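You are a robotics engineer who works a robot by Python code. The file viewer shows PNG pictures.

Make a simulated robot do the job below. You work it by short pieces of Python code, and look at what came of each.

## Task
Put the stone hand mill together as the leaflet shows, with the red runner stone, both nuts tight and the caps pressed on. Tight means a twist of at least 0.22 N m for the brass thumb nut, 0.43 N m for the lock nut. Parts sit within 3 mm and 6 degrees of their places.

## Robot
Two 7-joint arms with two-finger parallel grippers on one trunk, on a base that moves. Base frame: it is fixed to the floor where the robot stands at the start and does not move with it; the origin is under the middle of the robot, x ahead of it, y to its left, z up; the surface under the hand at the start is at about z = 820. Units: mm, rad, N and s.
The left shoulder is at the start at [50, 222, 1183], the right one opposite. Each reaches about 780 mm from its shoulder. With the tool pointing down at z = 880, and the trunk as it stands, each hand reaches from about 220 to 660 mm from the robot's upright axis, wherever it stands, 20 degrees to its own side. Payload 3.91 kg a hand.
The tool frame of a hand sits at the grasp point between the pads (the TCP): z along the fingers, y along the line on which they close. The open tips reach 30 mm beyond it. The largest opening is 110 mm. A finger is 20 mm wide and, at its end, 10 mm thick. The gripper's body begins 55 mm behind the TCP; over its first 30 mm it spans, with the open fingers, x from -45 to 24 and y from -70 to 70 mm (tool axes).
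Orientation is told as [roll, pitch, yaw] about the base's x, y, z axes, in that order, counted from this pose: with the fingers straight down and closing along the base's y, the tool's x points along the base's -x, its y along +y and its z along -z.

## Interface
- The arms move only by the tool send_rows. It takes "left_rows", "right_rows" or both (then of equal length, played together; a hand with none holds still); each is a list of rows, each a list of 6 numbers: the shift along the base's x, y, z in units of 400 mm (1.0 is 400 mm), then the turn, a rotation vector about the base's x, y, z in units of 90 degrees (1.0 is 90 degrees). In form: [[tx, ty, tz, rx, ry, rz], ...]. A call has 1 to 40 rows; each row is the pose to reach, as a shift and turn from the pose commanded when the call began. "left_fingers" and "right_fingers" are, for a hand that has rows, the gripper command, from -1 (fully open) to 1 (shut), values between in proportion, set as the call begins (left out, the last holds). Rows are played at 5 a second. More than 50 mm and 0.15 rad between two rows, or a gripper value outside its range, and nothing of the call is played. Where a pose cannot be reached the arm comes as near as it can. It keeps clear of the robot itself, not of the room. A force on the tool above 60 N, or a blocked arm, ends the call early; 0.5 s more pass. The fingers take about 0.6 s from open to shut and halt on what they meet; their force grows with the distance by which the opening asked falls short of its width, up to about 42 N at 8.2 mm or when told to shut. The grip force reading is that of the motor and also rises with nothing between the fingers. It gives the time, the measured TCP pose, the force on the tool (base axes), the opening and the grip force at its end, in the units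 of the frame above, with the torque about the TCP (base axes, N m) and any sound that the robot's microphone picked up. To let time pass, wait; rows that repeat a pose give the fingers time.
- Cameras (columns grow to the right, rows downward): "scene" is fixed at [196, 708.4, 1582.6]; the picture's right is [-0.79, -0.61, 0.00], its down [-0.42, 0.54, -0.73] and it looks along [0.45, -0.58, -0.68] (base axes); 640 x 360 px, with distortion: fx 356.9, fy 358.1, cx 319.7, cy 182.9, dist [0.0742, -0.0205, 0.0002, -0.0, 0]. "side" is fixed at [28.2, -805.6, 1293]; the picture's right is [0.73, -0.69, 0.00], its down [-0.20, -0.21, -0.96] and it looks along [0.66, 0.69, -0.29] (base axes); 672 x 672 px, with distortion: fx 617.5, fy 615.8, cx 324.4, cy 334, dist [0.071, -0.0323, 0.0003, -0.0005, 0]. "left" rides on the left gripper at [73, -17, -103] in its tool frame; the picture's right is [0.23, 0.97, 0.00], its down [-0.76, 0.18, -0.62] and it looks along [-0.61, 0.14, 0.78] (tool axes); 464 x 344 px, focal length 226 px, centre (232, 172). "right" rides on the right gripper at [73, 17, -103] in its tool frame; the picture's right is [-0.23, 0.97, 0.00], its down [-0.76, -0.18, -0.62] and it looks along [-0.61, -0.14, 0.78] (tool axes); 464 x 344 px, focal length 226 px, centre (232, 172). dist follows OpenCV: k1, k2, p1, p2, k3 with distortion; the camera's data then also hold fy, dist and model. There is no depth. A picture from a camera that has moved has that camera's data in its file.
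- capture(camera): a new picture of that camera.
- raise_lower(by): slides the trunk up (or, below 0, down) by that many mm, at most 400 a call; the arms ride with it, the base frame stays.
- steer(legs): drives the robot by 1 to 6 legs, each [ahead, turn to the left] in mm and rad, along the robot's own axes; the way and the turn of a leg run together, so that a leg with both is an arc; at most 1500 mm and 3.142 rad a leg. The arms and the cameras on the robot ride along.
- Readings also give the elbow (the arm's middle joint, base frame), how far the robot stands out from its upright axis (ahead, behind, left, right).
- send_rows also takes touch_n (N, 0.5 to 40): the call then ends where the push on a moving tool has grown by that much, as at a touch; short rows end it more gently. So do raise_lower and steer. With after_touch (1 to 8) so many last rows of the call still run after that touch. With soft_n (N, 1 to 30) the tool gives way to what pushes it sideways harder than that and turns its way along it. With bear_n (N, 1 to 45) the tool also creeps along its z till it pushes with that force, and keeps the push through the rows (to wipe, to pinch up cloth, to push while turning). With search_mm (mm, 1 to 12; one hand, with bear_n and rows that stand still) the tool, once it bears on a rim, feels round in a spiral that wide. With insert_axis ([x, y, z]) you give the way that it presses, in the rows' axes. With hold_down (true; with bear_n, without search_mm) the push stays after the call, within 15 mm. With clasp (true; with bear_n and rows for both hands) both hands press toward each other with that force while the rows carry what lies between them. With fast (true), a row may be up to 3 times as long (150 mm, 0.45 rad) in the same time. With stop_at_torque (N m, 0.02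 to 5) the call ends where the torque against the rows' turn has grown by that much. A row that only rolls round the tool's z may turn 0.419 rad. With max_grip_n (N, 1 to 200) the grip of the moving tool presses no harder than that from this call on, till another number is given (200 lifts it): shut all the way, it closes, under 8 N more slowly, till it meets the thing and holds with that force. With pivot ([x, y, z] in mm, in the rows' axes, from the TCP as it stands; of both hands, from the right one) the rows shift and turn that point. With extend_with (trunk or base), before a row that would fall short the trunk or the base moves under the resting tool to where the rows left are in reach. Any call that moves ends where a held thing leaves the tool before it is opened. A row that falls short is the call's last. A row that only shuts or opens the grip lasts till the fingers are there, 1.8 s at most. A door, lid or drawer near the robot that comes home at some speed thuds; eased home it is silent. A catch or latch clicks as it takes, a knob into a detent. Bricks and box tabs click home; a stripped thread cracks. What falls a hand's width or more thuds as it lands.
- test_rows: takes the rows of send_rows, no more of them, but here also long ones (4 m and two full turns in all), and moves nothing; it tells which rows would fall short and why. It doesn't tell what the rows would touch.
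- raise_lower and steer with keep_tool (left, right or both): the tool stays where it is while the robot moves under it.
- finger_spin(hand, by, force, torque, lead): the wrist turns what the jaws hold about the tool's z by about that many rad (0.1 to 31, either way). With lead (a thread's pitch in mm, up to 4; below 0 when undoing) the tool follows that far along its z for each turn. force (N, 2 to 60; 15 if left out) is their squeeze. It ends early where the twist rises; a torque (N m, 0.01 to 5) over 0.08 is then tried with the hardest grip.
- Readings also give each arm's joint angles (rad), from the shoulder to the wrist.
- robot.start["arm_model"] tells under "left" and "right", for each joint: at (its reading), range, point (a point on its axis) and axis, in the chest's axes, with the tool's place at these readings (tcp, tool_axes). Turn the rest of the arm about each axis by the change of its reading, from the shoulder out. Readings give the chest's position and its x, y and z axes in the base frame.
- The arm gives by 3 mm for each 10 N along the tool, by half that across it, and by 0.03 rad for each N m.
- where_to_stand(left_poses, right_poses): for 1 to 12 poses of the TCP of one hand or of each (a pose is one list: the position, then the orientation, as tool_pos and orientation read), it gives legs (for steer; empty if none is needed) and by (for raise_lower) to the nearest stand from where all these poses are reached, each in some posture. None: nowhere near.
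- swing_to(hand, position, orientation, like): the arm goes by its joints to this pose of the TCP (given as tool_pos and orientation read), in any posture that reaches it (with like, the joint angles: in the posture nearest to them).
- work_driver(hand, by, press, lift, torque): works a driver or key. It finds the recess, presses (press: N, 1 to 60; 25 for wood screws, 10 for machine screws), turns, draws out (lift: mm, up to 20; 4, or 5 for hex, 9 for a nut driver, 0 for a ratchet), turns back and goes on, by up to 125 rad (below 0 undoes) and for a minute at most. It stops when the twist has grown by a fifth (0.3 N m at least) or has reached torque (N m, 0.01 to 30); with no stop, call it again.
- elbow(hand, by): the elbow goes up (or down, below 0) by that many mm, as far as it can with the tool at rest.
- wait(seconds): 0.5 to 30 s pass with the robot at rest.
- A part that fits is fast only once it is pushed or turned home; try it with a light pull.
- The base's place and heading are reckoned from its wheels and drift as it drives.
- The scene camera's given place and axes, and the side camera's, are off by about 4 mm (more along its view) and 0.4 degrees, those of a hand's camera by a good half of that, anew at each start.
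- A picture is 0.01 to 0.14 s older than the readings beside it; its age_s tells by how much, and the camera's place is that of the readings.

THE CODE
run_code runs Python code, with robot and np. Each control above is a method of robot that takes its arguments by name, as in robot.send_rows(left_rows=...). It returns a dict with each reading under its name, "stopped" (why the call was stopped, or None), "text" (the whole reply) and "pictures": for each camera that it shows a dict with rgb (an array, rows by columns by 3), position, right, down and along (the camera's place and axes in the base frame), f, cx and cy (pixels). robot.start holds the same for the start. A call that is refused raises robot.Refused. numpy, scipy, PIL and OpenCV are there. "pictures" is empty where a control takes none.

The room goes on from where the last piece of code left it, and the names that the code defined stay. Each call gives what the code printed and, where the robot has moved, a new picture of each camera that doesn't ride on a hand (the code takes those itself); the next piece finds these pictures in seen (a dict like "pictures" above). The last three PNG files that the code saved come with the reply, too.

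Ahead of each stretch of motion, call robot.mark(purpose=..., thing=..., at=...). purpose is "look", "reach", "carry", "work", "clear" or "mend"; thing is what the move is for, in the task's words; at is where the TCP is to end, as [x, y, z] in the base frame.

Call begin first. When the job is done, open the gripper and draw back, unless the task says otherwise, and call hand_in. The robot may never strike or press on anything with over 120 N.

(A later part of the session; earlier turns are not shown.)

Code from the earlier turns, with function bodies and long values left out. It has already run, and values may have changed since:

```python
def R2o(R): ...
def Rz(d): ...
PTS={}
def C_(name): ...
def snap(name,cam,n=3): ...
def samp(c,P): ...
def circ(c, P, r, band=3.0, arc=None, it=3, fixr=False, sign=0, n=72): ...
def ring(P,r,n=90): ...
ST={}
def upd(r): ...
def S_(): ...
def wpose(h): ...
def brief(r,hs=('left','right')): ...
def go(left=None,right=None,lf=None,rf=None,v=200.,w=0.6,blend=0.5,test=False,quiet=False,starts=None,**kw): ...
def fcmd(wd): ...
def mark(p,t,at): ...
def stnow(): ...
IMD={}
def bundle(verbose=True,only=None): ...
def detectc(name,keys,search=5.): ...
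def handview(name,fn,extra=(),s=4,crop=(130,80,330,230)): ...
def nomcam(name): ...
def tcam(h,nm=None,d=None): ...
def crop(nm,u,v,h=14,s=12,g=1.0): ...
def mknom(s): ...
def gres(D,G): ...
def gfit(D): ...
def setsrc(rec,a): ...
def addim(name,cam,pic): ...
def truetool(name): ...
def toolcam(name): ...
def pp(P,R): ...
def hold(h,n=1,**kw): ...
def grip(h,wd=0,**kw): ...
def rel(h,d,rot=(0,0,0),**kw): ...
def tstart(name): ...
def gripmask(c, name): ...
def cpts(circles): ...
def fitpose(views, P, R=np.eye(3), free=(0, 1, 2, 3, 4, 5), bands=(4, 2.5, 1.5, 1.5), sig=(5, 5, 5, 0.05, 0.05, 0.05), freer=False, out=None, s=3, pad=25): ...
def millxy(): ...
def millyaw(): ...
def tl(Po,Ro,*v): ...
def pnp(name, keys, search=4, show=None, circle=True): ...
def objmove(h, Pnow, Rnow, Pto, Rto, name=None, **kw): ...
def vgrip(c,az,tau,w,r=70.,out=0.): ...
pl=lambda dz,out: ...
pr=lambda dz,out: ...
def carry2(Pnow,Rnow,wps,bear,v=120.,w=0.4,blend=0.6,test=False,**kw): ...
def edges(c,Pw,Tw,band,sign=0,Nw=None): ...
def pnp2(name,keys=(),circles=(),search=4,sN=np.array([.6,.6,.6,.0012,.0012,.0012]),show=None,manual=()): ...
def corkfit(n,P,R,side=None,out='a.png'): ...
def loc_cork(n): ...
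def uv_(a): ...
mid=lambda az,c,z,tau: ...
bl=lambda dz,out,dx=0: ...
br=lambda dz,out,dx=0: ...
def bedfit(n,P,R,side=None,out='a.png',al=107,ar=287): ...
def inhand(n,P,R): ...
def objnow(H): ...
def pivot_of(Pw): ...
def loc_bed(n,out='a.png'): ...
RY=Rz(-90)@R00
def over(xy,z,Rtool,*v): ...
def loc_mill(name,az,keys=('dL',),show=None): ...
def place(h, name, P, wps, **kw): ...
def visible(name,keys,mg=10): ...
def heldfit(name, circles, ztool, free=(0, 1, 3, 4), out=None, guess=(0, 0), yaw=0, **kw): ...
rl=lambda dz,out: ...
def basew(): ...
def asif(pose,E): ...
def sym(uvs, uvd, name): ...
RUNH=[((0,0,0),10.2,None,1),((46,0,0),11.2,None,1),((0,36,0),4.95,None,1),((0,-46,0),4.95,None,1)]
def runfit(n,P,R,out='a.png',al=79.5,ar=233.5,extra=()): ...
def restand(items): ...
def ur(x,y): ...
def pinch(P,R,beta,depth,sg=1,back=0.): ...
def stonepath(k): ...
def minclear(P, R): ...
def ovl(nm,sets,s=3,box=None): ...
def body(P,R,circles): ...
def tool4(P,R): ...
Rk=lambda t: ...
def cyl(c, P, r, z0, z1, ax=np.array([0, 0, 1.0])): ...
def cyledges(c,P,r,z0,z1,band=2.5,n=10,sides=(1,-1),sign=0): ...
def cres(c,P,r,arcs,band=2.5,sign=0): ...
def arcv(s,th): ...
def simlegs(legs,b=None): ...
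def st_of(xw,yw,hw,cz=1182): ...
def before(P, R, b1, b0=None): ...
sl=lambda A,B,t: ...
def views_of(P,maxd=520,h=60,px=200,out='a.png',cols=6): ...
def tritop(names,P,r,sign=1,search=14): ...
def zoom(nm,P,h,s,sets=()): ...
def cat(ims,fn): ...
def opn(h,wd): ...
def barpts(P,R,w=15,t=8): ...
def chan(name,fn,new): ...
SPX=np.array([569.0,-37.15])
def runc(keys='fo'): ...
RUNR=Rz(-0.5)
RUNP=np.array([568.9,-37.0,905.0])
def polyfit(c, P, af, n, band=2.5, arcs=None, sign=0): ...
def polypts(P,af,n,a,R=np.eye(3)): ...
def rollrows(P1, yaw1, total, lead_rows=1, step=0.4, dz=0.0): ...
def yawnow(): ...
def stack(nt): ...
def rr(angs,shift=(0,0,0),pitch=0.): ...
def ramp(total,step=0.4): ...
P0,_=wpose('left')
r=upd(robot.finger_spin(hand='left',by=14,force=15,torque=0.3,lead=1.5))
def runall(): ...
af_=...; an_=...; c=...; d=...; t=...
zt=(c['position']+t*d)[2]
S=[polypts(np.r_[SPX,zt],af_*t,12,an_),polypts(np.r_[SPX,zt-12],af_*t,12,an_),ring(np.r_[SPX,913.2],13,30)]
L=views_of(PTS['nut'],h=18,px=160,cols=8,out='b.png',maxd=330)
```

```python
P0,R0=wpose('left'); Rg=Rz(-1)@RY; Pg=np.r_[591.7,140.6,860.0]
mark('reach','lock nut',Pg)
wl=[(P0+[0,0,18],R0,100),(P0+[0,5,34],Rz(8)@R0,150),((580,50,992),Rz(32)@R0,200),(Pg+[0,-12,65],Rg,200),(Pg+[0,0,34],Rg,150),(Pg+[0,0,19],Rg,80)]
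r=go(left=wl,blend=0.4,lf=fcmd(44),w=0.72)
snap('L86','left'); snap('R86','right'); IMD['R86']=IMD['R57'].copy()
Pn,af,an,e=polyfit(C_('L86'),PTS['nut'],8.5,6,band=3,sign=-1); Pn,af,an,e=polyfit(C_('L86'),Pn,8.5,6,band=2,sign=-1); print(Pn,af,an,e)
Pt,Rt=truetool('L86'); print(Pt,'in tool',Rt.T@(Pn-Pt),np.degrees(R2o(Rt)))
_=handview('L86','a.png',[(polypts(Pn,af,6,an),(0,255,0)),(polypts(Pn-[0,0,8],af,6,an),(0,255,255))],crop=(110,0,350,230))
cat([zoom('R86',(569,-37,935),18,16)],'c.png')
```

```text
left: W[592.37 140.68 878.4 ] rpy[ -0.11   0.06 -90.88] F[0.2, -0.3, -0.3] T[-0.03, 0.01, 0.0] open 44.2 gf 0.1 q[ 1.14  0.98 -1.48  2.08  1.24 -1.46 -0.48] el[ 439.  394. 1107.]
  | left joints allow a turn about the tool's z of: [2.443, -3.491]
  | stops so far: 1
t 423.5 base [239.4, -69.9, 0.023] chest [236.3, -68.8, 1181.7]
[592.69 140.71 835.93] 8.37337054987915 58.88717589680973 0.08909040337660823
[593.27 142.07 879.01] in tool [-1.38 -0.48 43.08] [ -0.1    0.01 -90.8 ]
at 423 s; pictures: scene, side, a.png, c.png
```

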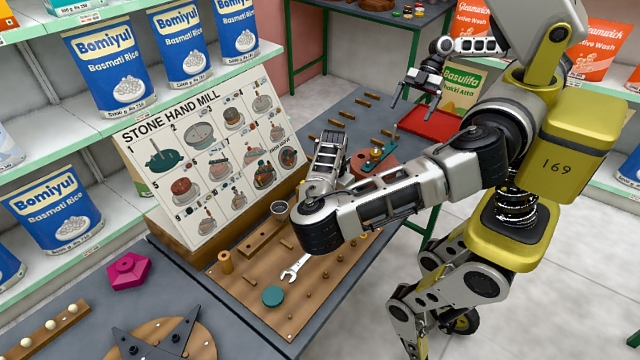

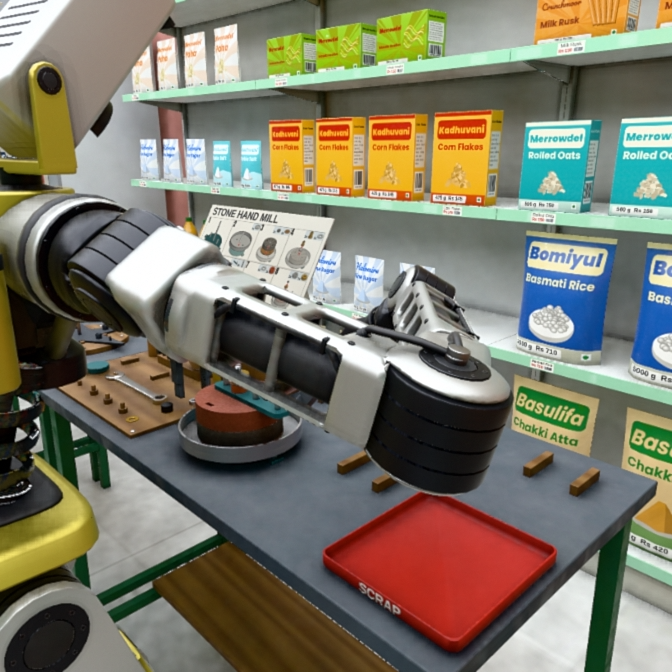

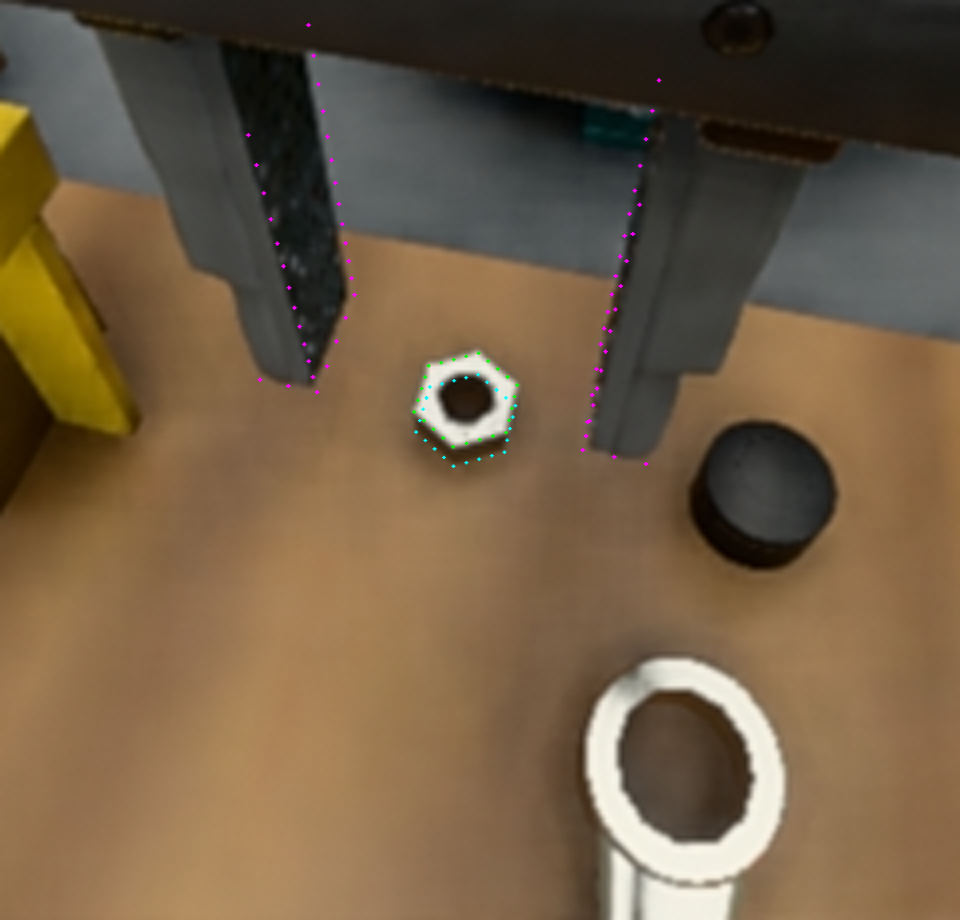

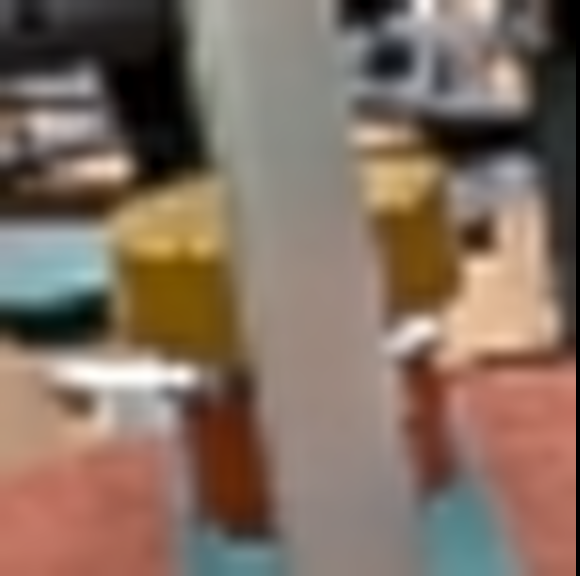

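```python
Pg=np.r_[Pn[:2],860.0]
r=go(left=[(Pg,Rg,45)],starts=tstart('L86'),blend=0.3,lf=fcmd(30))
snap('L87','left')
Pn,af,an,e=polyfit(C_('L87'),Pn,8.5,6,band=2.5,sign=-1); Pt,Rt=truetool('L87'); d=Rt.T@(Pn-Pt); print('in tool',d,af,an,np.degrees(R2o(Rt)))
if abs(d[0])<1.0 and abs(d[1])<1.5:
    r=grip('left',0,max_grip_n=20)
    if 14<r['left_opening']<18.5:
        P0,R0=wpose('left'); HP=np.array([d[0],0,d[2]]); Rn=RY; tgt=over(SPX+[0,-0.7],970.5,Rn,70)
        mark('carry','lock nut',tgt[0])
        r=go(left=[(P0+[0,0,25],R0,70),(P0+[0,-8,85],R0,180),((576,30,1003),Rn,200),(tgt[0]+[0,8,8],Rn,180),tgt],blend=0.4)
        snap('L88','left')
        pnp2('L88',[],runc('fotp'),sN=np.array([1,1,1,.002,.002,.002]))
        LNC=[((0,0,0),5.2,None,1)]
        Pt,Rt=truetool('L88'); Pp,af,an,e=polyfit(C_('L88'),Pt+Rt@HP,8.5,6,band=2,arcs=[(35,145),(215,325)],sign=-1); print(Pp,af,an,e,Rt.T@(Pp-Pt),circ(C_('L88'),Pp,5.2,1.5,sign=1)); print(Pt,np.degrees(R2o(Rt)))
        S=[polypts(Pp,af,6,an),body(np.zeros(3),np.eye(3),runc('fotp')),ring(np.r_[SPX,958],4.2,16)]
        cat([zoom('L88',Pp,110,3,S),zoom('L88',Pp,30,11,S)],'a.png')
```

```text
left: W[591.57 141.09 860.8 ] rpy[ -0.23  -0.11 -91.22] F[0.7, 0.1, 0.5] T[-0.04, 0.02, 0.01] open 32.5 gf 0.0 q[ 1.1   0.97 -1.5   2.06  1.19 -1.42 -0.5 ] el[ 443.  395. 1101.]
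  | left joints allow a turn about the tool's z of: [2.618, -3.84]
  | stops so far: 1
t 424.6 base [239.4, -69.9, 0.023] chest [236.3, -68.8, 1181.7]
in tool [-0.6   0.07 24.49] 8.405181189130815 58.97540917290336 [ -0.23  -0.02 -91.23]
left: W[591.57 141.09 860.6 ] rpy[ -0.23  -0.11 -91.22] F[-0.3, 0.0, 0.1] T[0.0, -0.02, 0.0] open 16.4 gf 20.9 q[ 1.1   0.97 -1.5   2.06  1.19 -1.42 -0.5 ] el[ 443.  395. 1101.]
  | left_mean force: [0.01, -0.26, -0.05]
  | right_mean force: [0.01, 0.0, 0.02]
  | left joints allow a turn about the tool's z of: [2.618, -3.84]
  | stops so far: 1
t 426.0 base [239.4, -69.9, 0.023] chest [236.3, -68.8, 1181.7]
left: W[569.17 -39.75 996.5 ] rpy[  0.17   0.17 -89.96] F[0.1, -1.0, -0.2] T[0.01, -0.02, 0.0] open 16.3 gf 20.1 q[ 1.4   0.38 -1.38  2.03  1.48 -1.75  0.05] el[ 557.  254. 1136.]
  | left joints allow a turn about the tool's z of: [2.967, -2.967]
  | stops so far: 1
t 428.5 base [239.4, -69.9, 0.023] chest [237.4, -67.6, 1179.9]
pnp L88 [-0.17 -0.48 -0.09] [-0.21 -0.02  0.23] res [] edge med 0.17 n 207
[568.76 -38.82 971.07] 8.3940161842798 0.4335471071488861 0.07083875618659885 [-0.65 -0.24 24.49] (array([568.75, -38.33, 971.07]), np.float64(5.629119922758517), 0.12496817923035541)
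[569.01 -38.32 995.56] [ -0.03   0.34 -89.7 ]
at 429 s; pictures: scene, side, a.png
```

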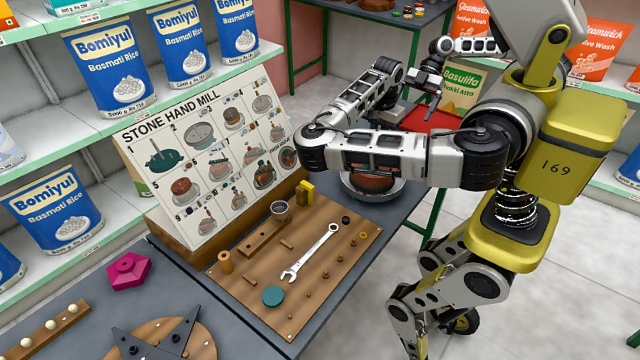

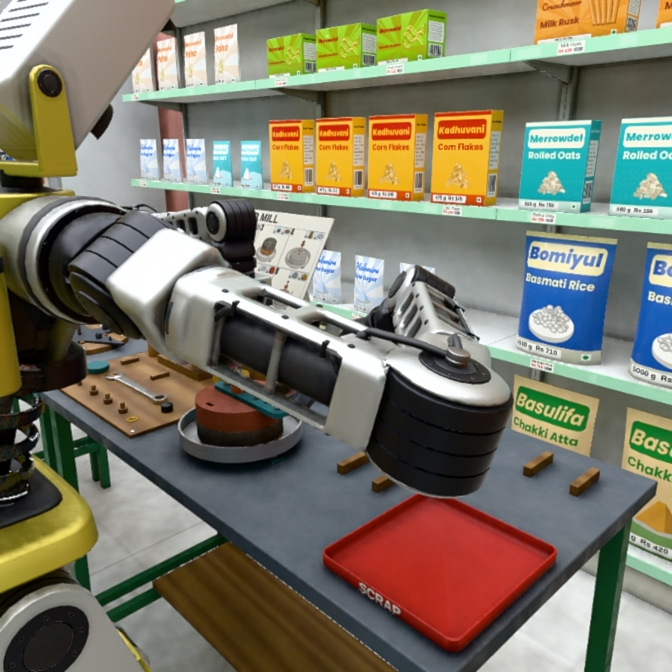

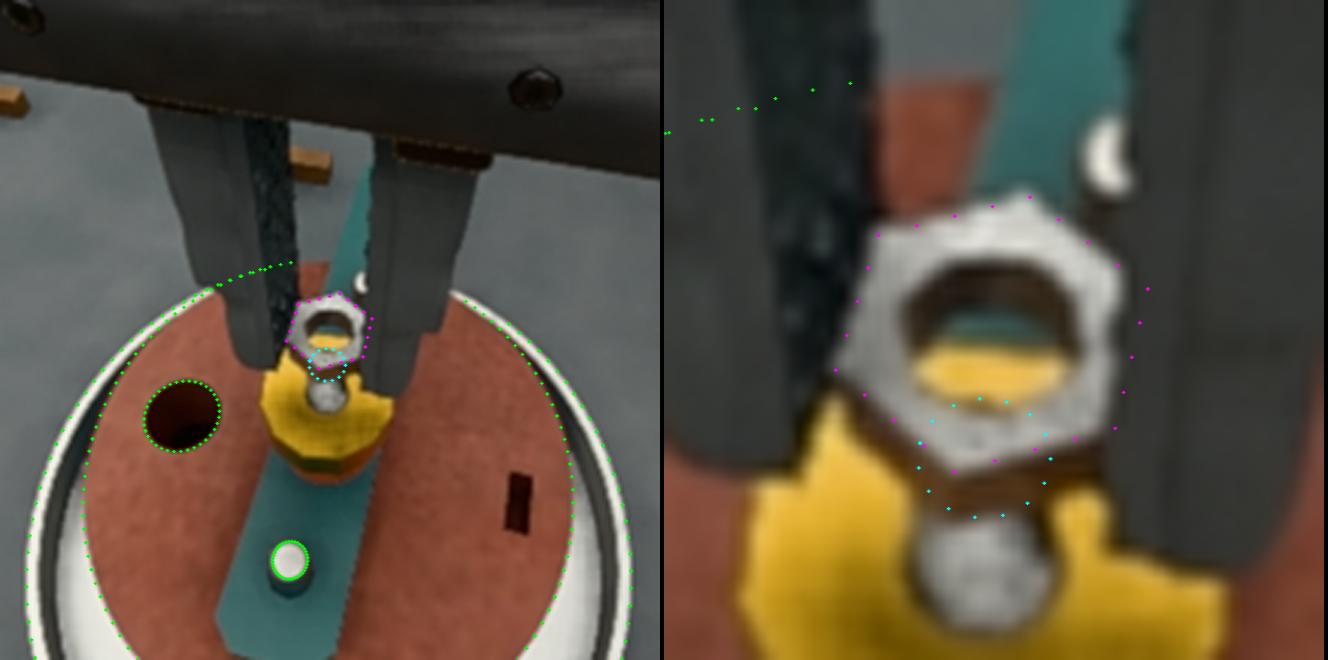

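```python
HP=np.array([-0.6,-0.15,24.5]); xy=SPX+[0,-0.1]
mark('carry','lock nut',over(xy,957,RY)[0])
r=go(left=[over(xy,969,RY,5),over(xy,949,RY,7)],starts=tstart('L88'),touch_n=4,blend=0.2)
snap('L89','left'); snap('R89','right'); IMD['R89']=IMD['R57'].copy()
pnp2('L89',[],runc('fotp'),sN=np.array([1,1,1,.002,.002,.002]))
Pt,Rt=truetool('L89'); Pp,af,an,e=polyfit(C_('L89'),Pt+Rt@HP,8.5,6,band=2,arcs=[(35,145),(215,325)]); print(Pp,af,an,e,Rt.T@(Pp-Pt)); print(Pt,np.degrees(R2o(Rt)))
S=[polypts(Pp,af,6,an),ring(np.r_[SPX,958],4.2,16)]
cat([zoom('L89',Pp,30,11,S),zoom('R89',Pp,20,16)],'a.png')
```

```text
STOPPED: stopped in row 14 (left hand): the force on the tool changed by as much as was asked; the commanded pose now lies on the row's line, as far along as the tool got
left: W[568.33 -36.03 981.5 ] rpy[  0.4   -0.23 -90.02] F[1.3, 0.5, 0.5] T[0.0, 0.02, -0.04] open 16.3 gf 20.2 q[ 1.38  0.4  -1.4   2.04  1.44 -1.73  0.04] el[ 558.  257. 1128.]
  | left joints allow a turn about the tool's z of: [2.967, -2.967]
  | stops so far: 1
  | stopped in row 14 (left hand): the force on the tool changed by as much as was asked; the commanded pose now lies on the row's line, as far along as the tool got
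t 431.8 base [239.4, -69.9, 0.023] chest [237.4, -67.7, 1179.9]
pnp L89 [-0.43  0.35 -0.5 ] [-0.13 -0.01  0.29] res [] edge med 0.18 n 207
[569.   -37.11 957.66] 8.371617615741227 0.4391341841980392 0.059074101547807345 [-0.67 -0.26 24.5 ]
[569.17 -36.39 982.16] [  0.2   -0.13 -89.71]
at 432 s; pictures: scene, side, a.png
```

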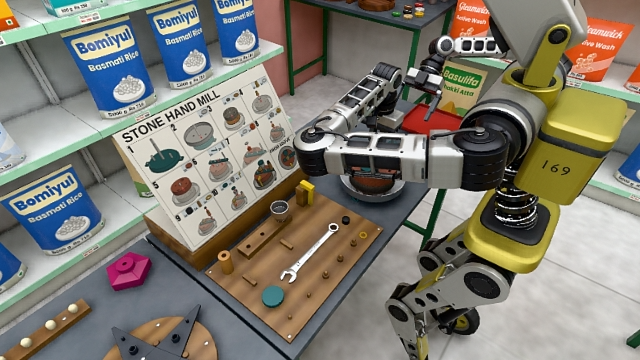

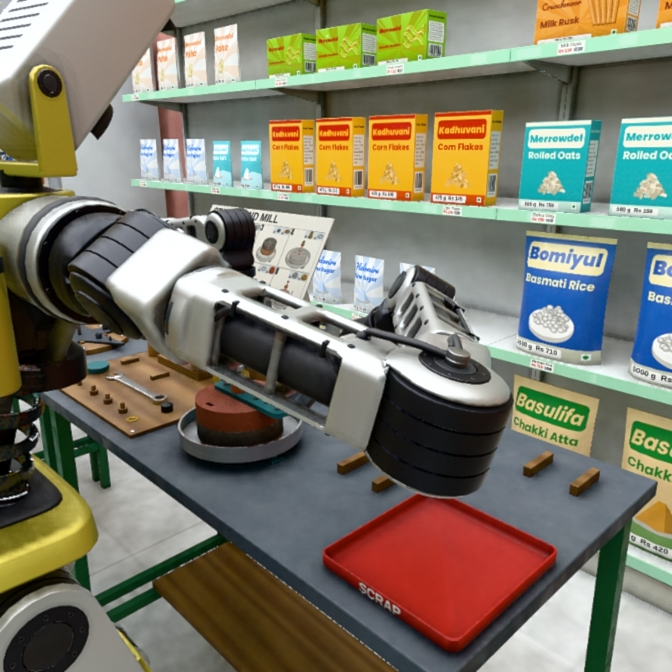

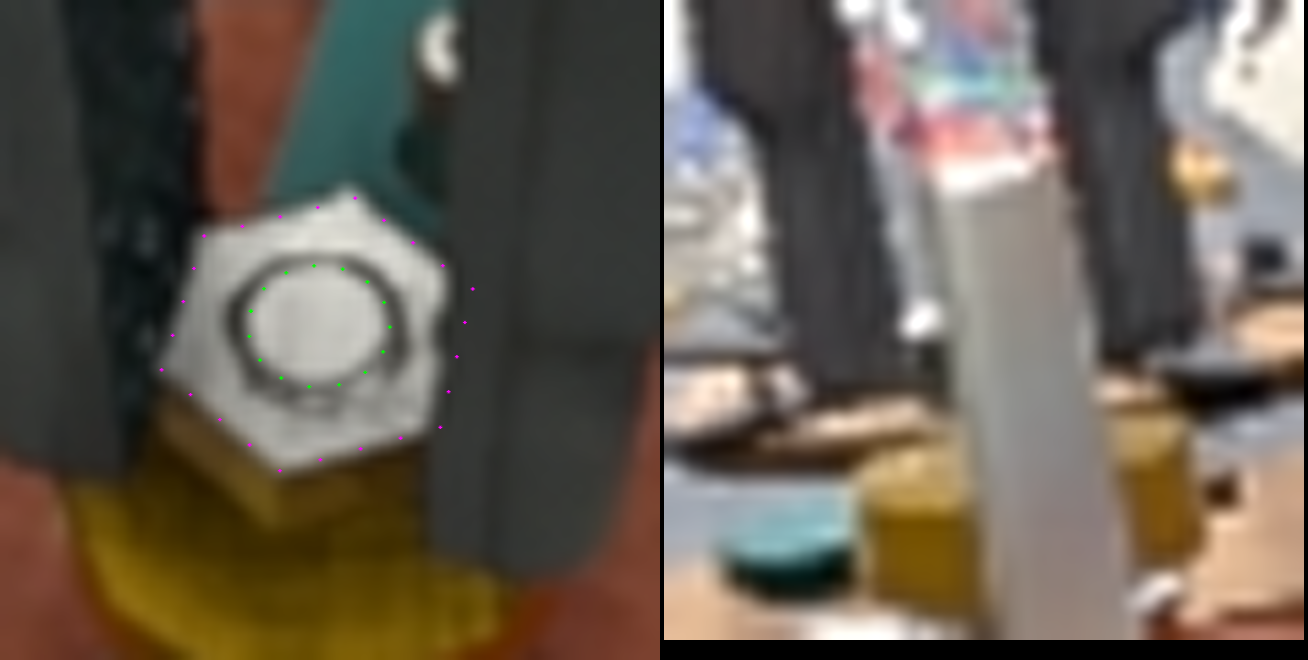

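```python
P0,R0=wpose('left'); mark('work','lock nut',P0+[0,0,-1.9])
ang=[0.0,0.25,0.6,1.0,1.4,1.8,2.2,2.5,2.618]
rows=[[0,0,0,0,0,-a/(np.pi/2)] for a in ang]
try: r=upd(robot.send_rows(left_rows=rows,bear_n=4,stop_at_torque=0.15,pivot=[0.,-0.6,0.]))
except robot.Refused as e:
    print('refused',e); r=upd(robot.send_rows(left_rows=rows,bear_n=4,stop_at_torque=0.15))
brief(r,['left'])
def stroke(shift=(0,0,0),tot=5.236,op=28):
    r=upd(robot.send_rows(left_rows=rr([0,0]+ramp(tot),shift),left_fingers=fcmd(op)))
    if r['stopped']: brief(r,['left']); return r
    r=upd(robot.send_rows(left_rows=[[0.]*6],left_fingers=1.,max_grip_n=13)); print('grip',r['left_opening'],r['left_ft_force'])
    r=upd(robot.send_rows(left_rows=rr([-a for a in ramp(tot,0.39)],pitch=1.5),stop_at_torque=0.16)); brief(r,['left']); return r
snap('L90','left'); Pt,Rt=truetool('L90'); cd=np.degrees(np.arctan2(Rt[1,0],Rt[0,0]))
Pp,af,an,e=polyfit(C_('L90'),Pt+Rt@HP,8.5,6,band=2,arcs=[(cd-55,cd+55),(cd+125,cd+235)]); dd=Rt.T@(Pp-Pt); print('nut in tool',dd)
if not r['stopped']:
    F=np.array(r['left_ft_force']); sh=(Rt@np.r_[dd[:2],0])+np.r_[F[:2]*0.15,F[2]*0.3]; print('shift',sh)
    r=stroke(sh)
snap('L91','left'); snap('R91','right'); IMD['R91']=IMD['R57'].copy()
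cat([zoom('L91',(569,-37,955),30,11),zoom('R91',(569,-37,955),20,16)],'a.png')
```

```text
left: W[569.7  -37.86 980.7 ] rpy[  0.52   0.11 119.8 ] F[0.9, -2.5, 4.4] T[0.0, 0.02, 0.1] open 16.4 gf 20.3 q[ 1.43  0.4  -1.46  2.03  1.48 -1.67 -2.59] el[ 556.  262. 1142.]
  | left joints allow a turn about the tool's z of: [0.349, -5.585]
  | stops so far: 1
t 434.5 base [239.4, -69.9, 0.023] chest [237.3, -67.9, 1180.0]
nut in tool [-0.77 -0.07 24.5 ]
shift [-0.19  0.33  1.32]
grip 16.8 [-0.2, -0.5, 0.2]
left: W[570.31 -37.67 979.2 ] rpy[  0.29  -0.29 119.8 ] F[-0.5, -0.9, -0.2] T[-0.03, -0.04, 0.09] open 16.9 gf 12.0 q[ 1.48  0.4  -1.52  2.03  1.51 -1.62 -2.58] el[ 560.  260. 1156.]
  | left joints allow a turn about the tool's z of: [0.349, -5.585]
  | stops so far: 1
t 443.4 base [239.4, -69.9, 0.023] chest [236.4, -69.4, 1181.3]
at 443 s; pictures: scene, side, a.png
```

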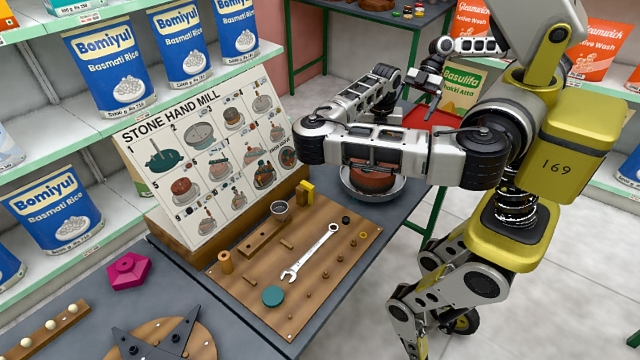

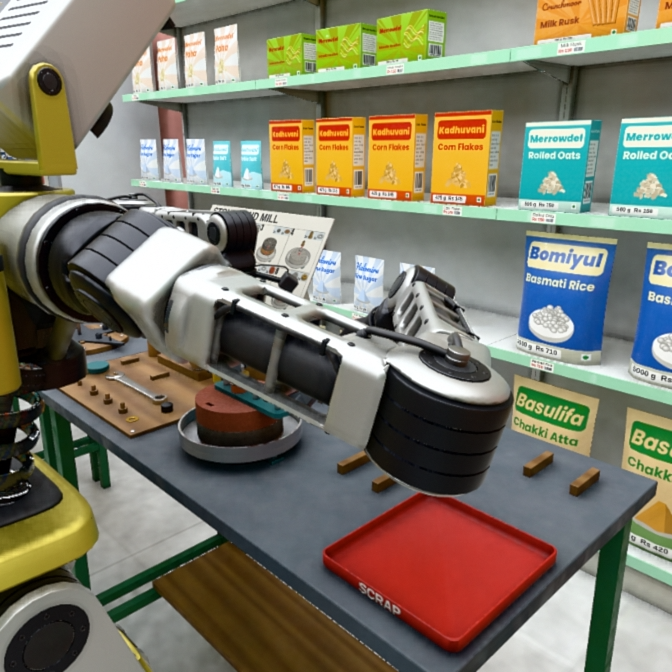

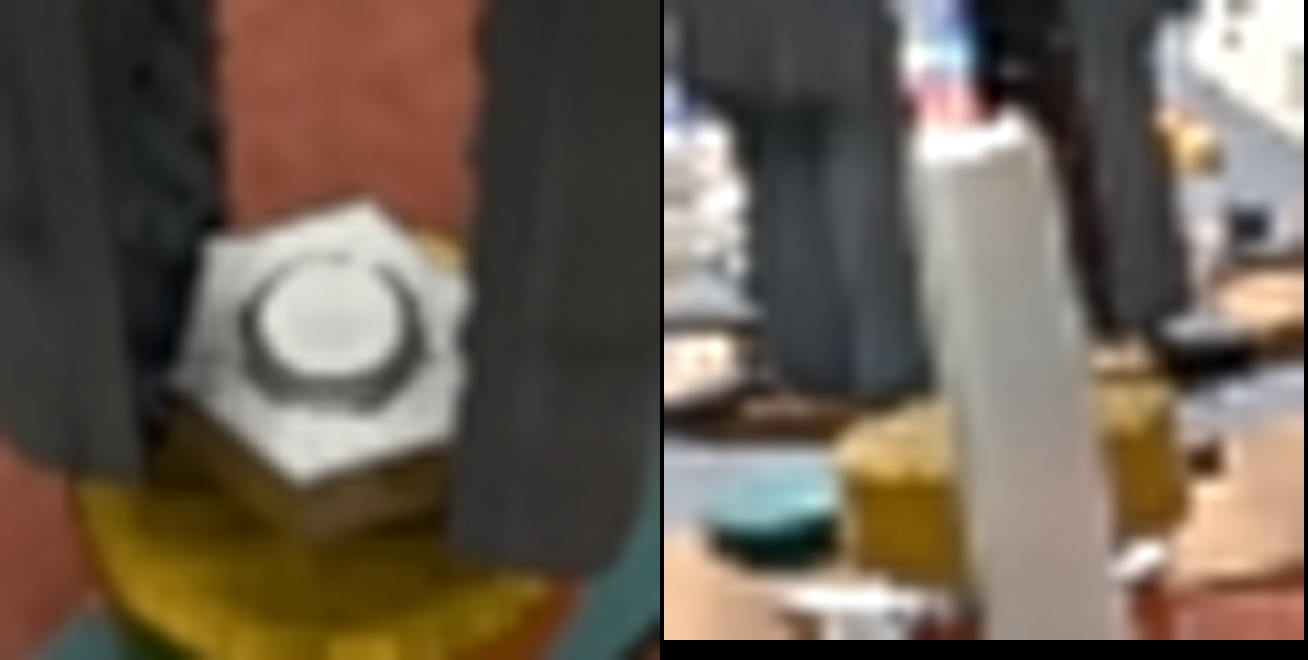

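```python
def stroke(shift=(0,0,0),tot=5.236,op=28):
    r=upd(robot.send_rows(left_rows=rr([0,0]+ramp(tot),shift),left_fingers=fcmd(op)))
    if r['stopped']: brief(r,['left']); return r
    r=upd(robot.send_rows(left_rows=[[0.]*6],left_fingers=1.,max_grip_n=17)); print('grip',r['left_opening'],r['left_ft_force'])
    r=upd(robot.send_rows(left_rows=rr([-a for a in ramp(tot,0.39)],pitch=1.5),stop_at_torque=0.24)); brief(r,['left']); return r
P0,R0=wpose('left'); mark('work','lock nut',P0+[0,0,-3.75])
for k in range(3):
    F=np.array(ST['left_ft_force']); r=stroke(np.r_[F[:2]*0.15,0] if np.linalg.norm(F[:2])>2.5 else (0,0,0))
    if r['stopped'] or abs(r['left_ft_torque'][2])>0.22: break
snap('L92','left'); snap('R92','right'); IMD['R92']=IMD['R57'].copy()
cat([zoom('L92',(569,-37,952),30,11),zoom('R92',(569,-37,950),20,16)],'a.png')
```

```text
grip 16.5 [-0.4, -0.5, 0.3]
left: W[569.72 -36.96 978.6 ] rpy[  0.57   0.   120.03] F[0.5, -0.4, 0.6] T[0.04, 0.01, 0.14] open 16.5 gf 15.5 q[ 1.47  0.41 -1.51  2.03  1.5  -1.63 -2.58] el[ 559.  261. 1151.]
  | left joints allow a turn about the tool's z of: [0.349, -5.585]
  | stops so far: 1
t 451.7 base [239.4, -69.9, 0.023] chest [237.2, -69.9, 1180.8]
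grip 16.5 [2.1, -2.2, 0.0]
left: W[569.72 -36.96 976.3 ] rpy[  0.34  -0.29 119.74] F[-1.0, -2.4, 0.2] T[-0.09, 0.03, 0.1] open 16.5 gf 15.2 q[ 1.48  0.4  -1.53  2.02  1.51 -1.61 -2.58] el[ 562.  260. 1157.]
  | left joints allow a turn about the tool's z of: [0.349, -5.585]
  | stops so far: 1
t 460.2 base [239.4, -69.9, 0.023] chest [236.5, -68.5, 1180.4]
grip 16.6 [-0.3, 0.0, 0.2]
left: W[569.11 -37.15 975.7 ] rpy[  0.34  -0.29 119.85] F[0.0, -0.3, 0.7] T[-0.02, 0.02, -0.05] open 17.1 gf 13.4 q[ 1.48  0.4  -1.54  2.02  1.51 -1.61 -2.58] el[ 558.  260. 1159.]
  | left joints allow a turn about the tool's z of: [0.349, -5.585]
  | stops so far: 1
t 471.0 base [239.4, -69.9, 0.023] chest [237.4, -70.0, 1181.4]
at 471 s; pictures: scene, side, a.png
```

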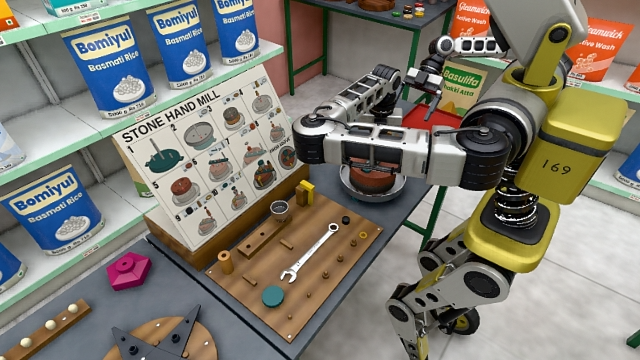

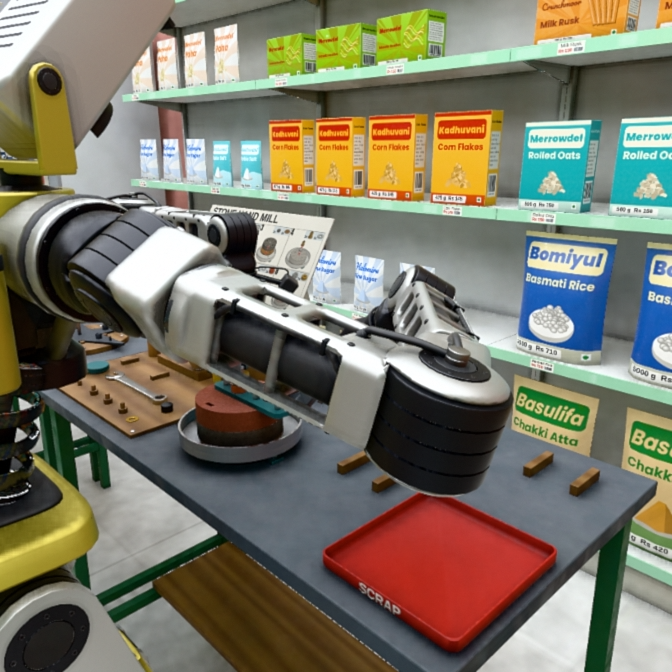

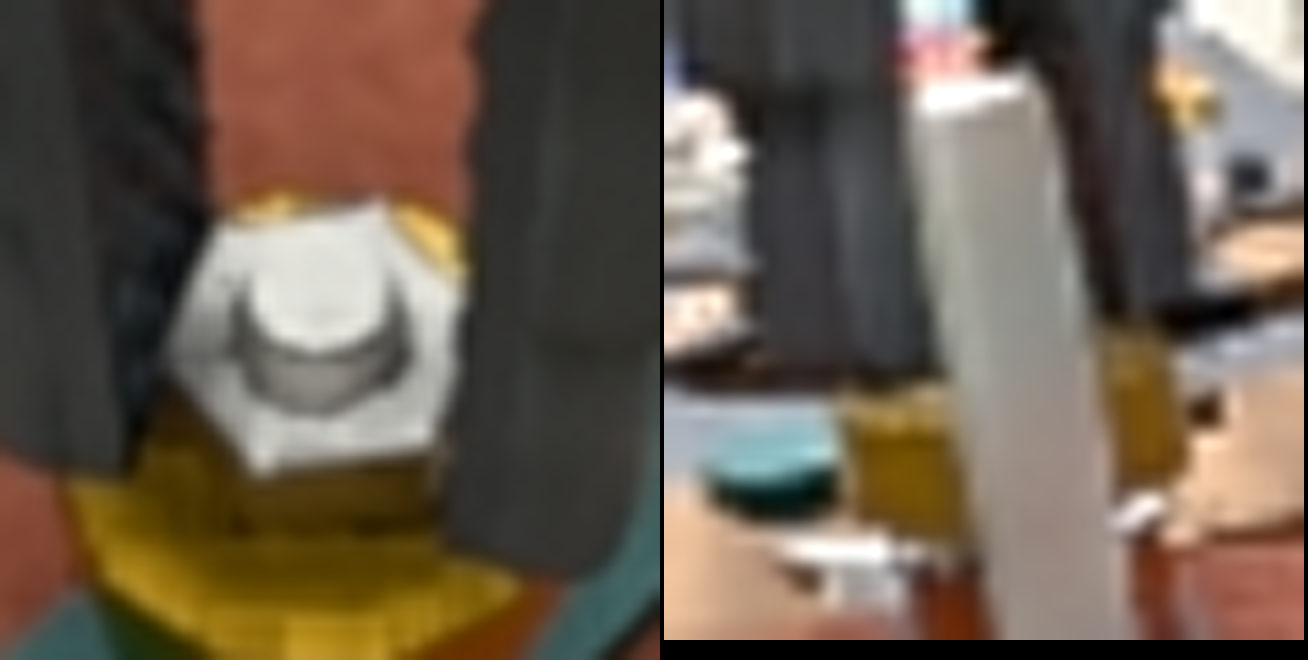

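```python
def nutz(nm,z0):
    c=C_(nm); Pt,Rt=truetool(nm); cd=np.degrees(np.arctan2(Rt[1,0],Rt[0,0]))
    tip,rt,e0=circ(c,np.r_[(Pt+Rt@np.array([0,0,24]))[:2],958],4.2,2.0,arc=(cd-100,cd+100),sign=-1,fixr=True)
    Pp,af,an,e=polyfit(c,np.r_[tip[:2],z0],8.4,6,band=2,arcs=[(cd-65,cd+65),(cd+125,cd+235)],sign=-1)
    d=Pp-c['position']; t=((tip[:2]-c['position'][:2])@d[:2])/(d[:2]@d[:2]); Q=c['position']+t*d
    print(nm,'tip',tip.round(2),'nut',Q.round(2),'af %.2f flat %.1f rel %.1f e %.2f %.2f'%(af*t,an,(an-cd+90+30)%60-30,e,e0),'tool z',(Rt.T@(Q-Pt)).round(2)); return zoom(nm,Q,20,8,[polypts(Q,af*t,6,an),ring(tip,4.2,16)])
cat([nutz(n,z) for n,z in(('L89',957.6),('L90',957),('L91',955.7),('L92',952))],'a.png')
```

```text
L89 tip [569.3  -37.55 958.  ] nut [569.14 -37.59 956.86] af 8.42 flat 0.4 rel 0.1 e 0.07 0.09 tool z [-1.15 -0.12 25.31]
L90 tip [570.38 -37.78 958.  ] nut [570.36 -37.8  956.71] af 8.33 flat 29.6 rel -0.2 e 0.06 0.07 tool z [-0.61 -0.09 24.22]
L91 tip [570.44 -37.57 958.  ] nut [570.4  -37.61 955.49] af 8.37 flat 31.5 rel 1.7 e 0.05 0.07 tool z [ 0.13  0.1  24.3 ]
L92 tip [569.91 -38.02 958.  ] nut [569.94 -37.99 953.06] af 8.41 flat 20.6 rel -9.2 e 0.07 0.07 tool z [ 0.59 -0.1  22.9 ]
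at 471 s; pictures: a.png
```

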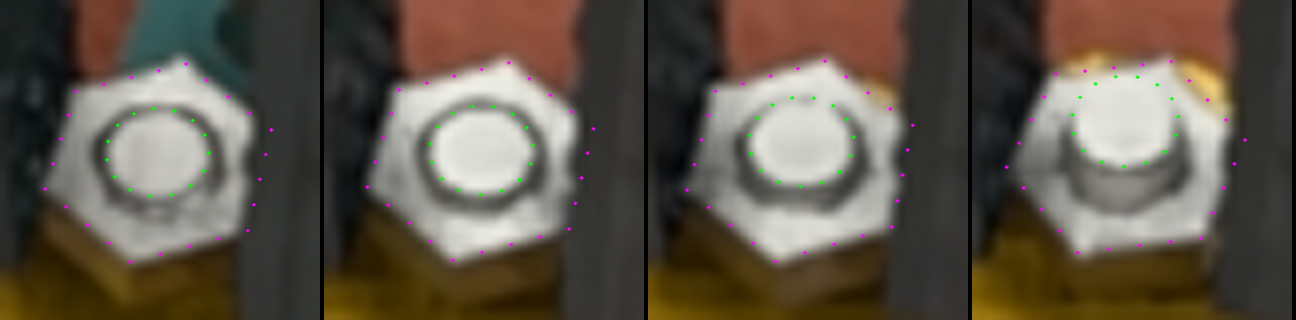

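```python
P0,R0=wpose('left'); mark('work','lock nut',P0+[0,0,-0.6])
r=upd(robot.send_rows(left_rows=rr([0,0]+ramp(5.075),(0.2,-0.3,0.7)),left_fingers=fcmd(28))); brief(r,['left'])
r=upd(robot.send_rows(left_rows=[[0.]*6],left_fingers=1.,max_grip_n=200)); brief(r,['left'])
snap('L93','left')
r=upd(robot.send_rows(left_rows=rr([-a for a in ramp(5.075,0.28)],pitch=1.5),stop_at_torque=0.5)); brief(r,['left'])
snap('L94','left')
cat([nutz(n,z) for n,z in(('L93',953),('L94',952))],'a.png')
```

```text
left: W[568.99 -38.44 976.6 ] rpy[ 0.4  -0.23 50.81] F[0.2, 0.3, -0.2] T[0.01, 0.03, 0.01] open 28.5 gf 0.1 q[ 1.35  0.39 -1.4   2.02  1.43 -1.74  2.49] el[ 559.  256. 1122.]
  | left joints allow a turn about the tool's z of: [5.411, -0.524]
  | stops so far: 1
t 474.9 base [239.4, -69.9, 0.023] chest [238.3, -69.4, 1179.9]
left: W[568.99 -38.44 976.7 ] rpy[ 0.4  -0.23 50.93] F[0.9, -0.1, 0.2] T[0.0, 0.01, 0.03] open 16.2 gf 41.8 q[ 1.35  0.39 -1.4   2.02  1.43 -1.74  2.49] el[ 559.  256. 1122.]
  | left_mean force: [0.34, -0.25, 0.21]
  | right_mean force: [-0.13, 0.0, -0.41]
  | left joints allow a turn about the tool's z of: [5.411, -0.524]
  | stops so far: 1
t 475.4 base [239.4, -69.9, 0.023] chest [238.3, -69.4, 1179.9]
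STOPPED: stopped in row 3 (left hand): the torque grew by the amount asked; the commanded pose is now the measured one
left: W[569.09 -38.35 976.6 ] rpy[ 0.29 -0.23 36.15] F[0.2, 0.5, 0.2] T[-0.01, 0.0, 0.19] open 16.6 gf 41.9 q[ 1.36  0.39 -1.4   2.03  1.43 -1.74  2.23] el[ 557.  255. 1122.]
  | left joints allow a turn about the tool's z of: [5.236, -0.698]
  | stops so far: 1
  | stopped in row 3 (left hand): the torque grew by the amount asked; the commanded pose is now the measured one
t 476.4 base [239.4, -69.9, 0.023] chest [238.3, -69.4, 1179.9]
L93 tip [569.87 -38.27 958.  ] nut [569.6  -38.15 952.83] af 8.30 flat 23.7 rel 2.9 e 0.09 0.09 tool z [ 0.68  0.1  23.5 ]
L94 tip [569.64 -38.21 958.  ] nut [569.52 -38.11 953.83] af 8.97 flat 12.1 rel 6.0 e 0.10 0.11 tool z [ 0.45  0.05 22.97]
at 476 s; pictures: scene, side, a.png
```

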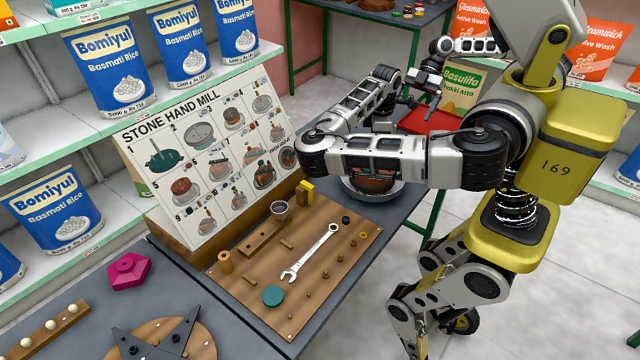

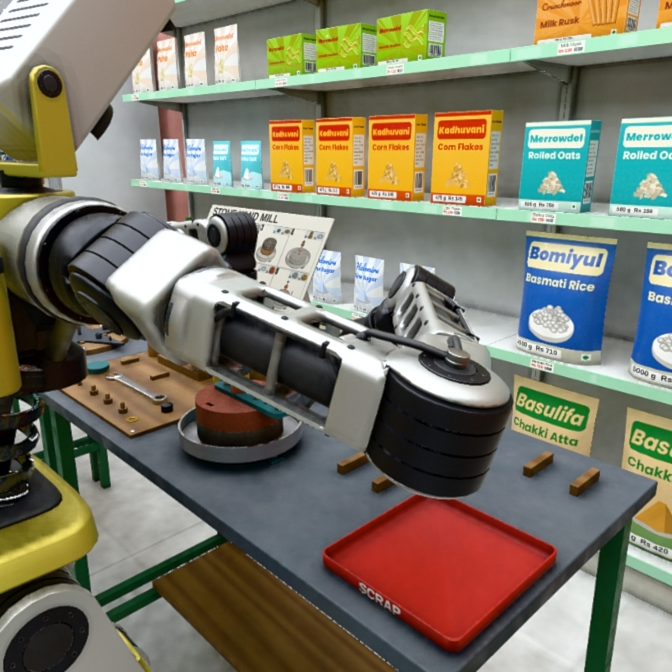

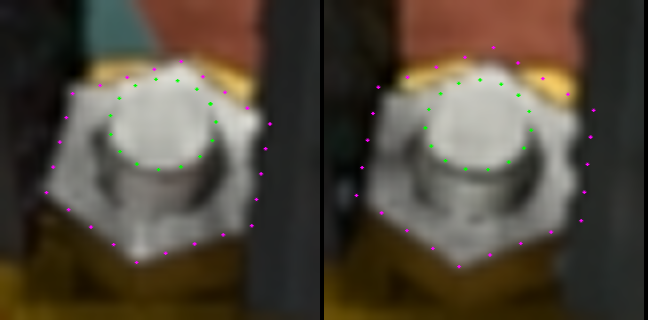

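```python
def tipfit(nm):
    c=C_(nm); Pt,Rt=truetool(nm); cd=np.degrees(np.arctan2(*(c['position'][:2]-SPX)[::-1]))
    tip,rt,e0=circ(c,np.r_[SPX+[0.3,-0.4],958],4.2,2.0,arc=(cd-100,cd+100),sign=-1,fixr=True); return c,cd,tip
def thumbz(nm,arcs,z0=942.5):
    c,cd,tip=tipfit(nm); best=None; out=[]
    for z in np.arange(940,947.1,0.25):
        for a in np.arange(0,30,1.5):
            P=polypts(np.r_[tip[:2],z],16.15,12,a); ang=np.degrees(np.arctan2(P[:,1]-tip[1],P[:,0]-tip[0])); m=np.zeros(len(P),bool)
            for lo,hi in arcs: m|=((ang-cd-lo)%360<=(hi-lo))
            P=P[m]; N=(P-np.r_[tip[:2],z]); N/=np.linalg.norm(N,axis=1,keepdims=True)
            g=np.mean(samp(c,P-0.4*N).sum(-1)-samp(c,P+0.4*N).sum(-1))
            if best is None or g>best[0]: best=(g,z,a)
    print(nm,'tip',tip.round(2),'thumb top',best[1],'flat',best[2],round(best[0],1)); return zoom(nm,np.r_[tip[:2],945],36,6,[polypts(np.r_[tip[:2],best[1]],16.15,12,best[2]),ring(tip,4.2,16)])
cat([thumbz('L85',[(-180,180)]),thumbz('L89',[(-35,35)]),thumbz('L92',[(-35,35)])],'a.png')
cat([thumbz('L93',[(-35,35)]),thumbz('L94',[(-35,35)])],'b.png')
snap('R94','right',8); IMD['R94']=IMD['R57'].copy()
cat([zoom('R94',(569,-37,940),22,14),zoom('R94',(569,-37,940),22,14,[ring(np.r_[SPX,942.5],16.3,40),ring(np.r_[SPX,930.5],16.3,40),ring(np.r_[SPX,953],9,30),ring(np.r_[SPX,945],9,30)])],'c.png')
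```

```text
L85 tip [569.31 -37.37 958.  ] thumb top 942.5 flat 9.0 161.5
L89 tip [569.34 -37.56 958.  ] thumb top 941.75 flat 9.0 75.2
L92 tip [569.85 -38.07 958.  ] thumb top 943.0 flat 6.0 115.3
L93 tip [569.82 -38.24 958.  ] thumb top 942.75 flat 7.5 59.2
L94 tip [569.61 -38.17 958.  ] thumb top 942.25 flat 12.0 89.8
at 476 s; pictures: a.png, b.png, c.png
```

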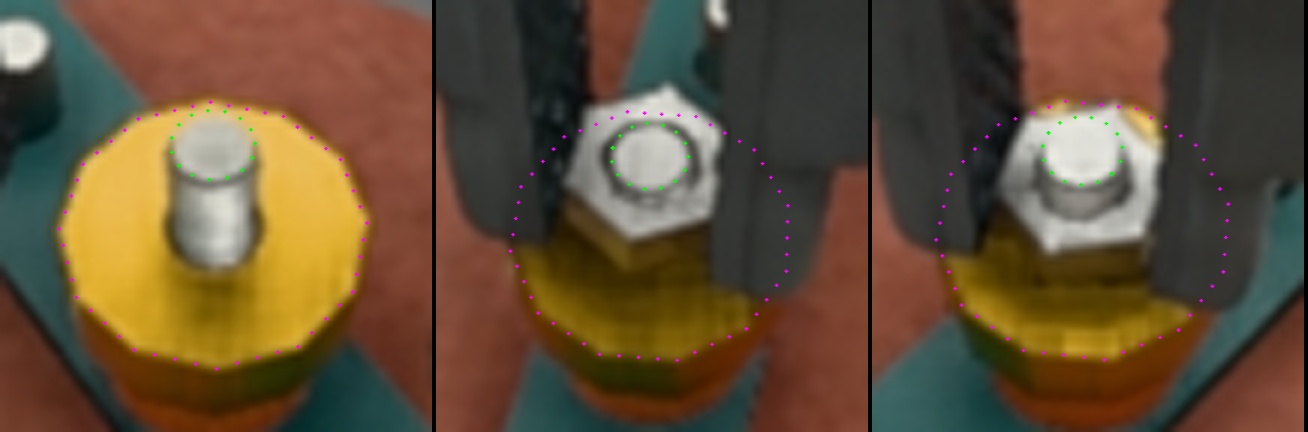

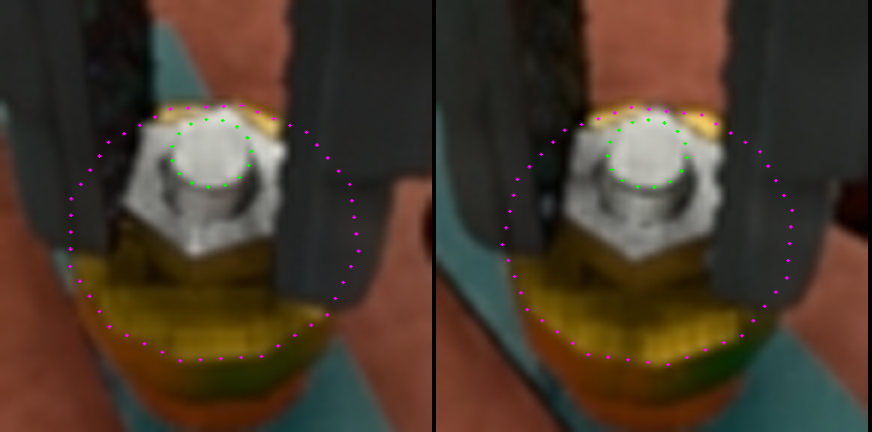

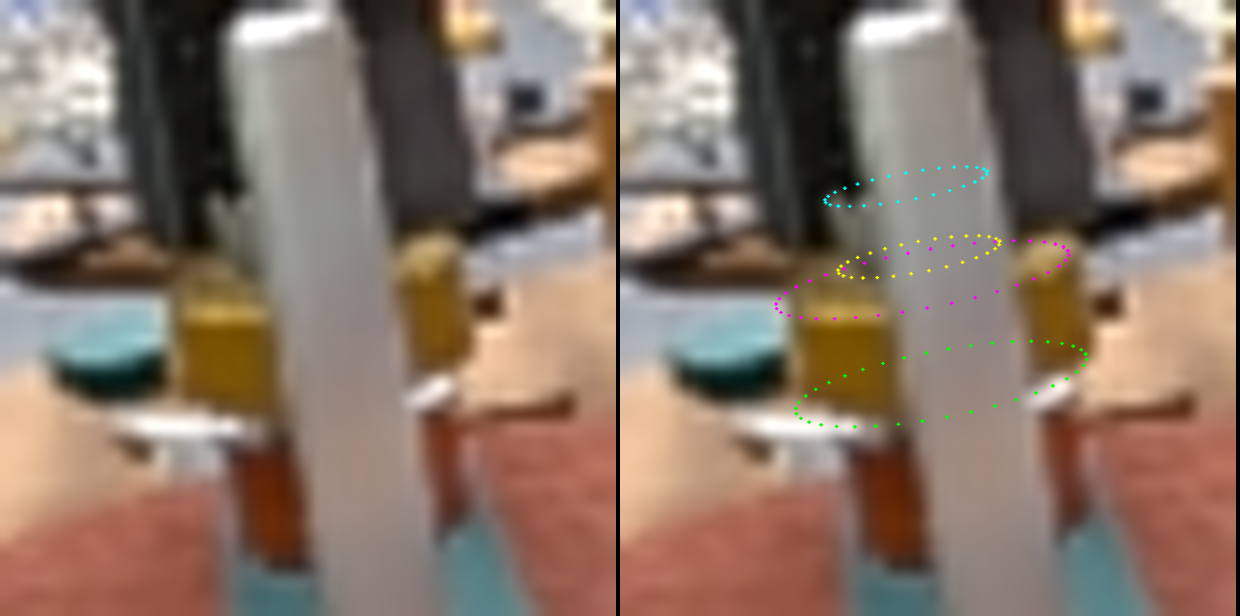

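```python
P0,R0=wpose('left'); mark('work','lock nut',P0)
r=upd(robot.send_rows(left_rows=rr([-0.02*k for k in range(1,8)]+[-0.14]*2),stop_at_torque=0.42)); brief(r,['left'])
snap('L95','left')
def hexfit(nm,z0=953):
    c,cd,tip=tipfit(nm); best=None
    for z in np.arange(z0-3,z0+3.01,0.2):
        for a in np.arange(0,60,1.):
            v=[8.45/np.cos(np.pi/6)*uv_(a+30+60*k) for k in range(7)]
            P=np.array([v[k]+(v[k+1]-v[k])*t for k in range(6) for t in np.arange(0.06,1,0.11)]); N=np.repeat([uv_(a+60+60*k) for k in range(6)],len(P)//6,0)
            m=((np.degrees(np.arctan2(P[:,1],P[:,0]))-cd+62)%360<=124); P=P[m]+np.r_[tip[:2],z]; N=N[m]
            g=np.mean(samp(c,P-0.4*N).sum(-1)-samp(c,P+0.4*N).sum(-1))
            if best is None or g>best[0]: best=(g,z,a)
    Pt,Rt=truetool(nm); hd=np.degrees(np.arctan2(Rt[1,1],Rt[0,1]))
    print(nm,'top %.1f flat %.0f rel %.1f'%(best[1],best[2],(best[2]-hd+30)%60-30)); Q=np.r_[tip[:2],best[1]]
    return zoom(nm,Q-[0,0,4],22,10,[polypts(Q,8.45,6,best[2]),polypts(Q-[0,0,8],8.45,6,best[2])[::2],ring(tip,4.2,16)])
cat([hexfit(n) for n in('L93','L94','L95')],'a.png')
def gam(im,g=0.55): return (255*(im/255.)**g).astype(np.uint8)
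cat([gam(zoom(n,(569,-37,948),22,10)) for n in('L92','L93','L95')],'b.png')
```

```text
left: W[569.39 -38.35 976.6 ] rpy[ 0.34 -0.46 28.52] F[0.4, 1.2, -0.2] T[-0.04, -0.05, 0.44] open 17.5 gf 42.1 q[ 1.36  0.39 -1.41  2.03  1.43 -1.74  2.1 ] el[ 558.  257. 1124.]
  | left_mean force: [1.07, 1.02, 0.04]
  | right_mean force: [-0.37, -0.18, 0.04]
  | left joints allow a turn about the tool's z of: [5.061, -0.873]
  | stops so far: 1
t 479.1 base [239.4, -69.9, 0.023] chest [238.4, -69.3, 1179.9]
L93 top 953.2 flat 23 rel 2.1
L94 top 952.6 flat 11 rel 4.9
L95 top 952.6 flat 9 rel 10.5
at 479 s; pictures: scene, side, a.png, b.png
```

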